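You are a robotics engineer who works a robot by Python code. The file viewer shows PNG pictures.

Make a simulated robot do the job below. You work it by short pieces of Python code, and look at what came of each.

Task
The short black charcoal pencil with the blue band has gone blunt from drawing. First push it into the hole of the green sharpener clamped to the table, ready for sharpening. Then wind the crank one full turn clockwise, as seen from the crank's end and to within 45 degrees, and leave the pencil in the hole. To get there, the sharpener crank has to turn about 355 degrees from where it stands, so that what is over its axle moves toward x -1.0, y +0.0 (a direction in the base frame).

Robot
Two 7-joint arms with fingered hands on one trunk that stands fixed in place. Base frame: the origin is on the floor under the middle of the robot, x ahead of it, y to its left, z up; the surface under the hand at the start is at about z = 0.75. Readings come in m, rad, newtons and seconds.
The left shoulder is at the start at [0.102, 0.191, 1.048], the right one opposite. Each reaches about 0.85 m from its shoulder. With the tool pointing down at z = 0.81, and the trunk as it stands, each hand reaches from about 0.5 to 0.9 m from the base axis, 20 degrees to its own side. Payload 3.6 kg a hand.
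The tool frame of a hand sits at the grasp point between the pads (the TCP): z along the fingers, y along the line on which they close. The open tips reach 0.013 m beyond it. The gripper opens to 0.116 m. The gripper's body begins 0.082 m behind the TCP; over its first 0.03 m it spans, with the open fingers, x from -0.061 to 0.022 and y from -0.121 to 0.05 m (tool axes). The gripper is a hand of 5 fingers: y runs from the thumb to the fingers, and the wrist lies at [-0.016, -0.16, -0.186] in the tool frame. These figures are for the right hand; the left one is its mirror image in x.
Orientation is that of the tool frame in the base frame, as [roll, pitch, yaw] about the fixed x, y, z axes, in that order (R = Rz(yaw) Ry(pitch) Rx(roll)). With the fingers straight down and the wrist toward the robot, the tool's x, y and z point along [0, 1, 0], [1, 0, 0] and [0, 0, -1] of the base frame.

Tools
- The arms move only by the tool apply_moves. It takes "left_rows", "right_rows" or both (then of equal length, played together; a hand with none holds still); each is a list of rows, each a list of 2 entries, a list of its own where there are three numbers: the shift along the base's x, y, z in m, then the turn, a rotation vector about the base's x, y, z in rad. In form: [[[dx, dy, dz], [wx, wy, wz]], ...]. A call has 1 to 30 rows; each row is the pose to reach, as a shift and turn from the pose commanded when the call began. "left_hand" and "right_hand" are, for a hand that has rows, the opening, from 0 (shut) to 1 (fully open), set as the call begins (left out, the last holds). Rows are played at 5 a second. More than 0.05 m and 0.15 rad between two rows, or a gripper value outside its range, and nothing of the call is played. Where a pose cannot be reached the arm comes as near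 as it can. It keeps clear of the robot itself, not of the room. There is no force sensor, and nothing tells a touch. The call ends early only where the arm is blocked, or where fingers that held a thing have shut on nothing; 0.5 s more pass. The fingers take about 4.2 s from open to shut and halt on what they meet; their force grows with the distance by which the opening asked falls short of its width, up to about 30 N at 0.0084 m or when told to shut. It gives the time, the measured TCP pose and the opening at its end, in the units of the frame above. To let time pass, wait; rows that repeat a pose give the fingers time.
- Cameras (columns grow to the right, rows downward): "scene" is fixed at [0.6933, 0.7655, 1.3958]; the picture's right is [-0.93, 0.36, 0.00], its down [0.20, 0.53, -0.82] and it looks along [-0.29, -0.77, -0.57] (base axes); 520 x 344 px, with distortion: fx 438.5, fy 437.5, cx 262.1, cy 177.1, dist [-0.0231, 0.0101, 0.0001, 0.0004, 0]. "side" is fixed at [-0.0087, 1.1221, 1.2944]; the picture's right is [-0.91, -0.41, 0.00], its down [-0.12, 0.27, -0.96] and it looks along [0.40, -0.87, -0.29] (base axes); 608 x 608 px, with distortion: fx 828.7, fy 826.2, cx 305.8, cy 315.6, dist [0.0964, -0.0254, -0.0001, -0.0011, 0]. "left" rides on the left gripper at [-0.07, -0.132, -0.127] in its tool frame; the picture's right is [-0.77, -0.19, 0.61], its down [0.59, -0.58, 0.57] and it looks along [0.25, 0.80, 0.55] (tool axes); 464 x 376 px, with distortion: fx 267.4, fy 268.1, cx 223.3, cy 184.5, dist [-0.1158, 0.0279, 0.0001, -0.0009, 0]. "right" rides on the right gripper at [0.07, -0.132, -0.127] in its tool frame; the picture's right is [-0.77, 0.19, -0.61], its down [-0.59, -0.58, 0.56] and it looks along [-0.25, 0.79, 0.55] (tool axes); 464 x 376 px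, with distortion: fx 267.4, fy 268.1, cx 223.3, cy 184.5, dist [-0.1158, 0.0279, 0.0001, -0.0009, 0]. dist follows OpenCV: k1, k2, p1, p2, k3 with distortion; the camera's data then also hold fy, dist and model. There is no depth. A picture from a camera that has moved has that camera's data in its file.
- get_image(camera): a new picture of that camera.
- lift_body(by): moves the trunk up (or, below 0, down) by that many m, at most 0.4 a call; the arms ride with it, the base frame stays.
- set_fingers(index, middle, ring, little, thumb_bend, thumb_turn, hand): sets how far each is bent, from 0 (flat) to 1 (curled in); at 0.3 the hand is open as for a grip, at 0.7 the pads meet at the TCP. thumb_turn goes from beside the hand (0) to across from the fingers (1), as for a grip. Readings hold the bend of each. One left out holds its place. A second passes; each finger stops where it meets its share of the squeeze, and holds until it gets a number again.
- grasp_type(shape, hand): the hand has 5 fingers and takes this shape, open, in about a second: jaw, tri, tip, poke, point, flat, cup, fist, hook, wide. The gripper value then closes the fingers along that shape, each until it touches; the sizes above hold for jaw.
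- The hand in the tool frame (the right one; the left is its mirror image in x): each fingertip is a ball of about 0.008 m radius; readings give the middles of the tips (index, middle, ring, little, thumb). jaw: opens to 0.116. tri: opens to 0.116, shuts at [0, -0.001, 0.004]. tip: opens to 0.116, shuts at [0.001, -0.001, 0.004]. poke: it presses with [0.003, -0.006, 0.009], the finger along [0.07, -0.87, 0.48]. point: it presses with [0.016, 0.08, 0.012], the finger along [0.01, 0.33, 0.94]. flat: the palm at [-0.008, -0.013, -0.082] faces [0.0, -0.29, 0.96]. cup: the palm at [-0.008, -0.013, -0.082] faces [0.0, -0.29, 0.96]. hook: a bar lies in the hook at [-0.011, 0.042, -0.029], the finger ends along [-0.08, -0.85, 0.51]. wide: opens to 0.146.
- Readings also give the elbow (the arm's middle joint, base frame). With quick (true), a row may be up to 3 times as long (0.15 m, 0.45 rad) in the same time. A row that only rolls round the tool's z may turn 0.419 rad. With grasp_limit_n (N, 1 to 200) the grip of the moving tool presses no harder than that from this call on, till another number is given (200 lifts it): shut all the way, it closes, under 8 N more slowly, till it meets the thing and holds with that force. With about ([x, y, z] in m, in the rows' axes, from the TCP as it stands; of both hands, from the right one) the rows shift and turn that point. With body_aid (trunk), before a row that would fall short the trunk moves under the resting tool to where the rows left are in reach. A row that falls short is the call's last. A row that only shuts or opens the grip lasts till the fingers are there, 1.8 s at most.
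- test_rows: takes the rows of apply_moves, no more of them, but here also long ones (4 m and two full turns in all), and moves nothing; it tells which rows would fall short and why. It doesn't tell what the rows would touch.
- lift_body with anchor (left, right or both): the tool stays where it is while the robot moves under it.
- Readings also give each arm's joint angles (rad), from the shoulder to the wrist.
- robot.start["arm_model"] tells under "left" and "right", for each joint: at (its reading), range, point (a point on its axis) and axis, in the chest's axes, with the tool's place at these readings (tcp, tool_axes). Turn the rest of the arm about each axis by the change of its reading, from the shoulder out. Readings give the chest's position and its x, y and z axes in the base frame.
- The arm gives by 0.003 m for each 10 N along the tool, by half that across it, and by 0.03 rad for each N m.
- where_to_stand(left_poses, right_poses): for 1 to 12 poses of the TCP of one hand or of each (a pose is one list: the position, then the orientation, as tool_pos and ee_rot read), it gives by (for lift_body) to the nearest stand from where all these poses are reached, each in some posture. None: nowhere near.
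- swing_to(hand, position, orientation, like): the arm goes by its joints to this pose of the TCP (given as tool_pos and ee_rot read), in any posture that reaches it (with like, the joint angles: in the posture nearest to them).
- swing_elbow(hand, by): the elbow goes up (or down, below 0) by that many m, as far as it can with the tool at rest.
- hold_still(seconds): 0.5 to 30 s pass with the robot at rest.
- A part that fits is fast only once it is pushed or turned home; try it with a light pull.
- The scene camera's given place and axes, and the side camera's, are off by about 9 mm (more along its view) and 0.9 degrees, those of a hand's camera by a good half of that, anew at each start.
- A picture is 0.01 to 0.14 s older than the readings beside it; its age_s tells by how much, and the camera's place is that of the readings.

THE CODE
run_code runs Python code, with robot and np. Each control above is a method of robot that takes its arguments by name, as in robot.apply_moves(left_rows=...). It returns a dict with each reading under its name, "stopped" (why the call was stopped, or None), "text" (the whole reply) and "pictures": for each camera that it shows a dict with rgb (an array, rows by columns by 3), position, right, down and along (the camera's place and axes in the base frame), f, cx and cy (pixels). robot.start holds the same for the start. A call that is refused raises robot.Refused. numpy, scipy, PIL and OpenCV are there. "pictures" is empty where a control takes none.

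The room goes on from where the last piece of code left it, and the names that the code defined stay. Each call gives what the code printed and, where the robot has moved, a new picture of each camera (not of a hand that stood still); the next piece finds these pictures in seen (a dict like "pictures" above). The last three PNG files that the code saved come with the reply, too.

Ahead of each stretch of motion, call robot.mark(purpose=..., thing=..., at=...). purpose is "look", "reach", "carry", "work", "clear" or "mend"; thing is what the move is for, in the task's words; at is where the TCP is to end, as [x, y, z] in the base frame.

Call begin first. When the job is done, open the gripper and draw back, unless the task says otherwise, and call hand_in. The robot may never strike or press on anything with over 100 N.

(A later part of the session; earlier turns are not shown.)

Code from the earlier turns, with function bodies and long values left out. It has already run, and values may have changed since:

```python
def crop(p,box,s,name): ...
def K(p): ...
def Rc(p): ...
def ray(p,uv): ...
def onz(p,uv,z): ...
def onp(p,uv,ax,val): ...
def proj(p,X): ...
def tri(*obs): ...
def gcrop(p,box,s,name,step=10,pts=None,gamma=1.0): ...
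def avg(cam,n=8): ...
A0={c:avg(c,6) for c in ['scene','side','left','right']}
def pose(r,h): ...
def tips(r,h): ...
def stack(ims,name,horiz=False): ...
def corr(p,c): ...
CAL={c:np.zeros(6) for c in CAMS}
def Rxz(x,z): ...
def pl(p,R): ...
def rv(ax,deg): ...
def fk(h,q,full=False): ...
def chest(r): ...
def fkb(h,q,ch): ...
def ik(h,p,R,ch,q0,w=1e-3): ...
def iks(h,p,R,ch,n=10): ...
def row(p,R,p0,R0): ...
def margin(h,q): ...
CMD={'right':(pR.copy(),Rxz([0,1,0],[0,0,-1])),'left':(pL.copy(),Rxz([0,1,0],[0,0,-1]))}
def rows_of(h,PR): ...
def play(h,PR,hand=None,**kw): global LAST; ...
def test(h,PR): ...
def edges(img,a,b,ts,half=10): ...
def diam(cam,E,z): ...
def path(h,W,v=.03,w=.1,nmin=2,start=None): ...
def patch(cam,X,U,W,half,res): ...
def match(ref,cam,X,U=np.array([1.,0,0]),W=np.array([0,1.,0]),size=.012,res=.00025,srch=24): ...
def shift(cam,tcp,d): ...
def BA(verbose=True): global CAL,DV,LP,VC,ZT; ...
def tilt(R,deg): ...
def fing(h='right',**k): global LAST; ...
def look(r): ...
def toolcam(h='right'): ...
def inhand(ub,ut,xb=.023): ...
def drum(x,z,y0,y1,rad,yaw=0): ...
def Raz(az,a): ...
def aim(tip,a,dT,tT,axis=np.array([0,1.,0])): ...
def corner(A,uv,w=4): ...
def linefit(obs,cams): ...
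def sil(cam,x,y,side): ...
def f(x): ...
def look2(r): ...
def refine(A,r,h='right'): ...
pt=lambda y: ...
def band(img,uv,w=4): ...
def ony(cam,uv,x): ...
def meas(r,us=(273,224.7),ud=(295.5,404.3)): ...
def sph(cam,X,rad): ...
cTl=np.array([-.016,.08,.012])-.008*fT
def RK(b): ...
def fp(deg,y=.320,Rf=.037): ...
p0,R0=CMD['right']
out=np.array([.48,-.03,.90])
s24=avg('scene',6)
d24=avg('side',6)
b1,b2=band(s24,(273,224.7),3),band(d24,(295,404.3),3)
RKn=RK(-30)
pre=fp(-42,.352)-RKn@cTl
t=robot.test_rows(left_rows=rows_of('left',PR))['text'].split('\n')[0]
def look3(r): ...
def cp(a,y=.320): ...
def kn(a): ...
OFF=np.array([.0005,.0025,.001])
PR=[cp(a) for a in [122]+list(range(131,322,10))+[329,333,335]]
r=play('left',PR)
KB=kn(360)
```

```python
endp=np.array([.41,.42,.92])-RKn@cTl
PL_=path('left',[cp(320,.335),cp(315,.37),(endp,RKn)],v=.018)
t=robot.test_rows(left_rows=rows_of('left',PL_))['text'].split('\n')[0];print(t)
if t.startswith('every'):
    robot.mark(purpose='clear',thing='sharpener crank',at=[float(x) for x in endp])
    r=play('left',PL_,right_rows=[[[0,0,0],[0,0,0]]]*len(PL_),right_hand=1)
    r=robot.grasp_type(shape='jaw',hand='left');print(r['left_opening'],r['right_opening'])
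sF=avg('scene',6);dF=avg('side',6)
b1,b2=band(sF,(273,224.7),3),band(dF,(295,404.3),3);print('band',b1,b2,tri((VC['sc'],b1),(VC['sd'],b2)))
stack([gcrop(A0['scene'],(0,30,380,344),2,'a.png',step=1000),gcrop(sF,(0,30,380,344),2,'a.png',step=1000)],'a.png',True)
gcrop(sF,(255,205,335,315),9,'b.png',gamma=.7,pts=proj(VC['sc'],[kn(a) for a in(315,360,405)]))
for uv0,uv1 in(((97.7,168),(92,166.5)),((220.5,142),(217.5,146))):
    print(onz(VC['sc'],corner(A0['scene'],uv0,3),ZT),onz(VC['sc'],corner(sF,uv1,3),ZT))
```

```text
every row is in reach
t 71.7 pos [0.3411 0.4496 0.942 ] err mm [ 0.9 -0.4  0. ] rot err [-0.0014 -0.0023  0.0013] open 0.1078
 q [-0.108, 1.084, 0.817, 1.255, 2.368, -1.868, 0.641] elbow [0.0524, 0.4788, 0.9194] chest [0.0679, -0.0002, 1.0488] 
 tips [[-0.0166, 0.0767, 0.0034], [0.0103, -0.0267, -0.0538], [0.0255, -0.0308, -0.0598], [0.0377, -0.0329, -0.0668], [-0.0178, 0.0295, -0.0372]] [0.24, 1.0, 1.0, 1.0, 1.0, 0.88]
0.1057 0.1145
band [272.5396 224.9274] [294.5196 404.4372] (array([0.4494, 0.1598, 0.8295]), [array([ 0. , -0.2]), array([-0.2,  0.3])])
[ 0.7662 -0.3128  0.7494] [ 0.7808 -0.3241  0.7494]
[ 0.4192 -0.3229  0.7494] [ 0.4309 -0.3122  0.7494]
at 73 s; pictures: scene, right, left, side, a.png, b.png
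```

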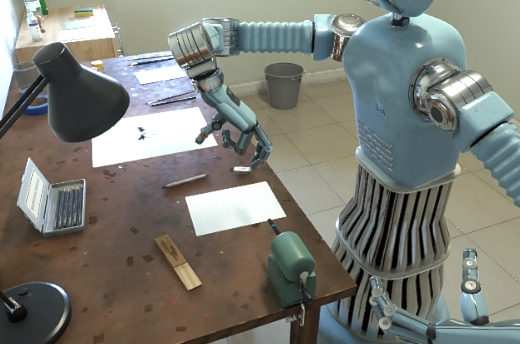

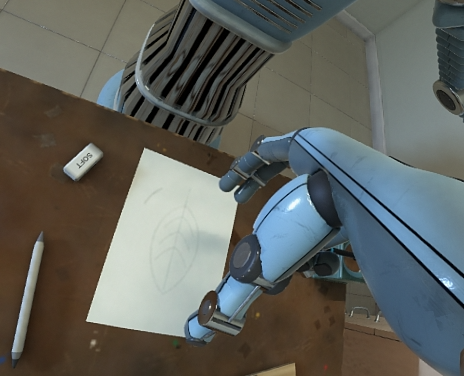

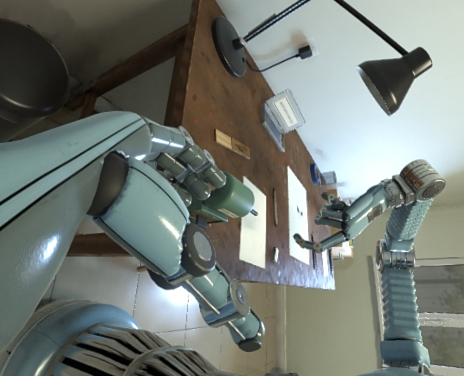

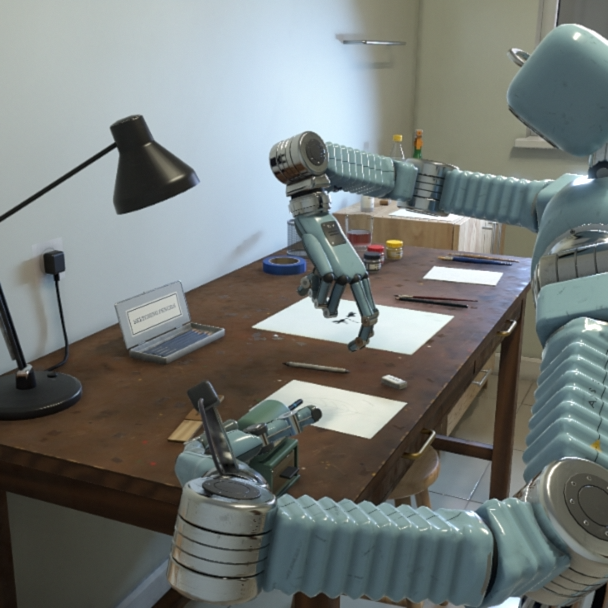

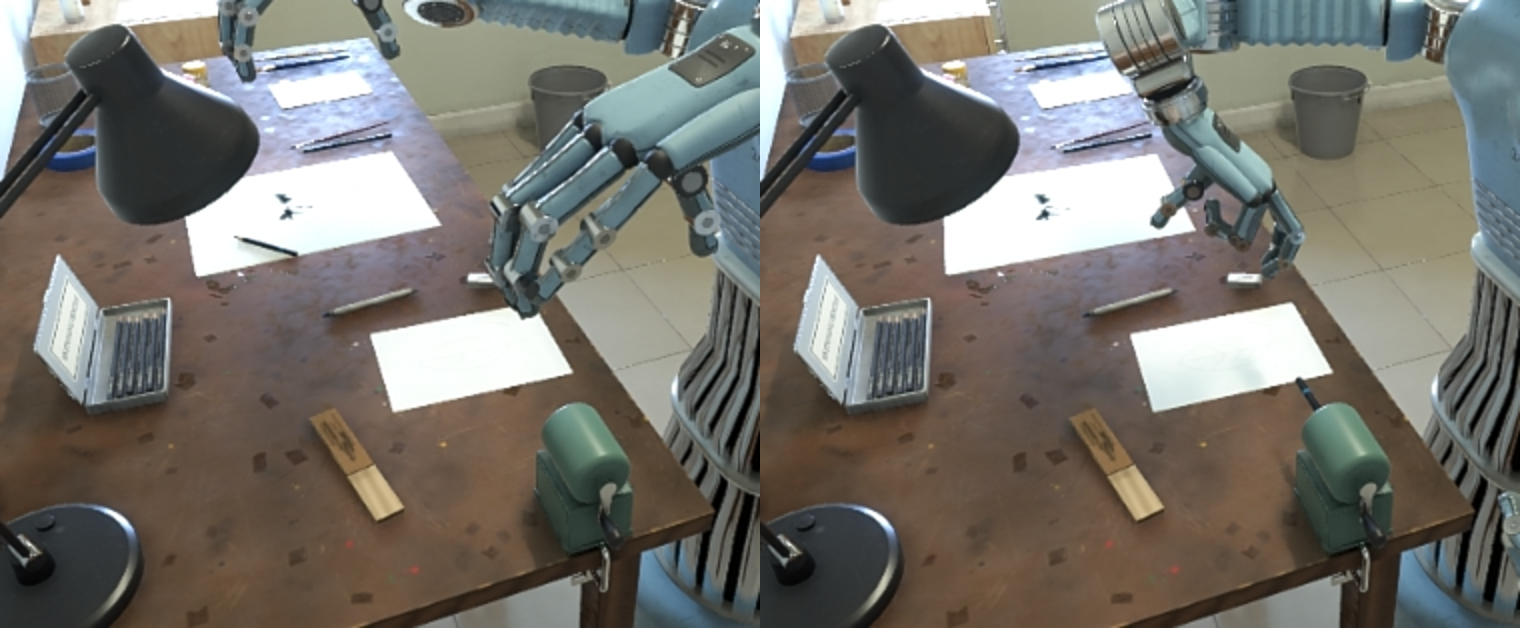

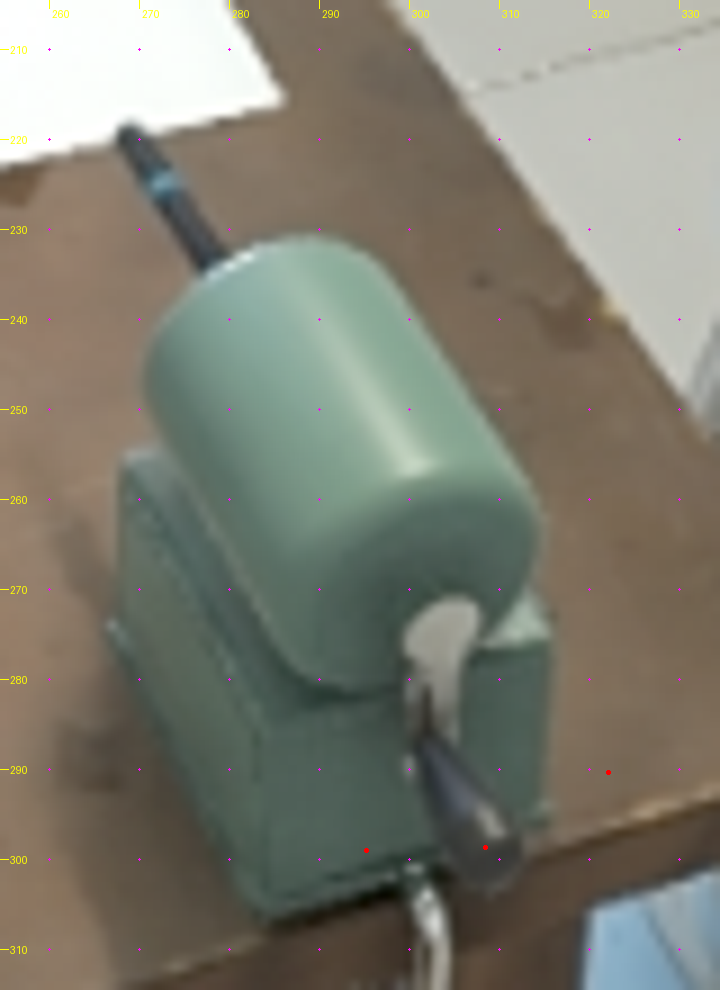

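Request:
hand_in()

```text
Handed in.
```

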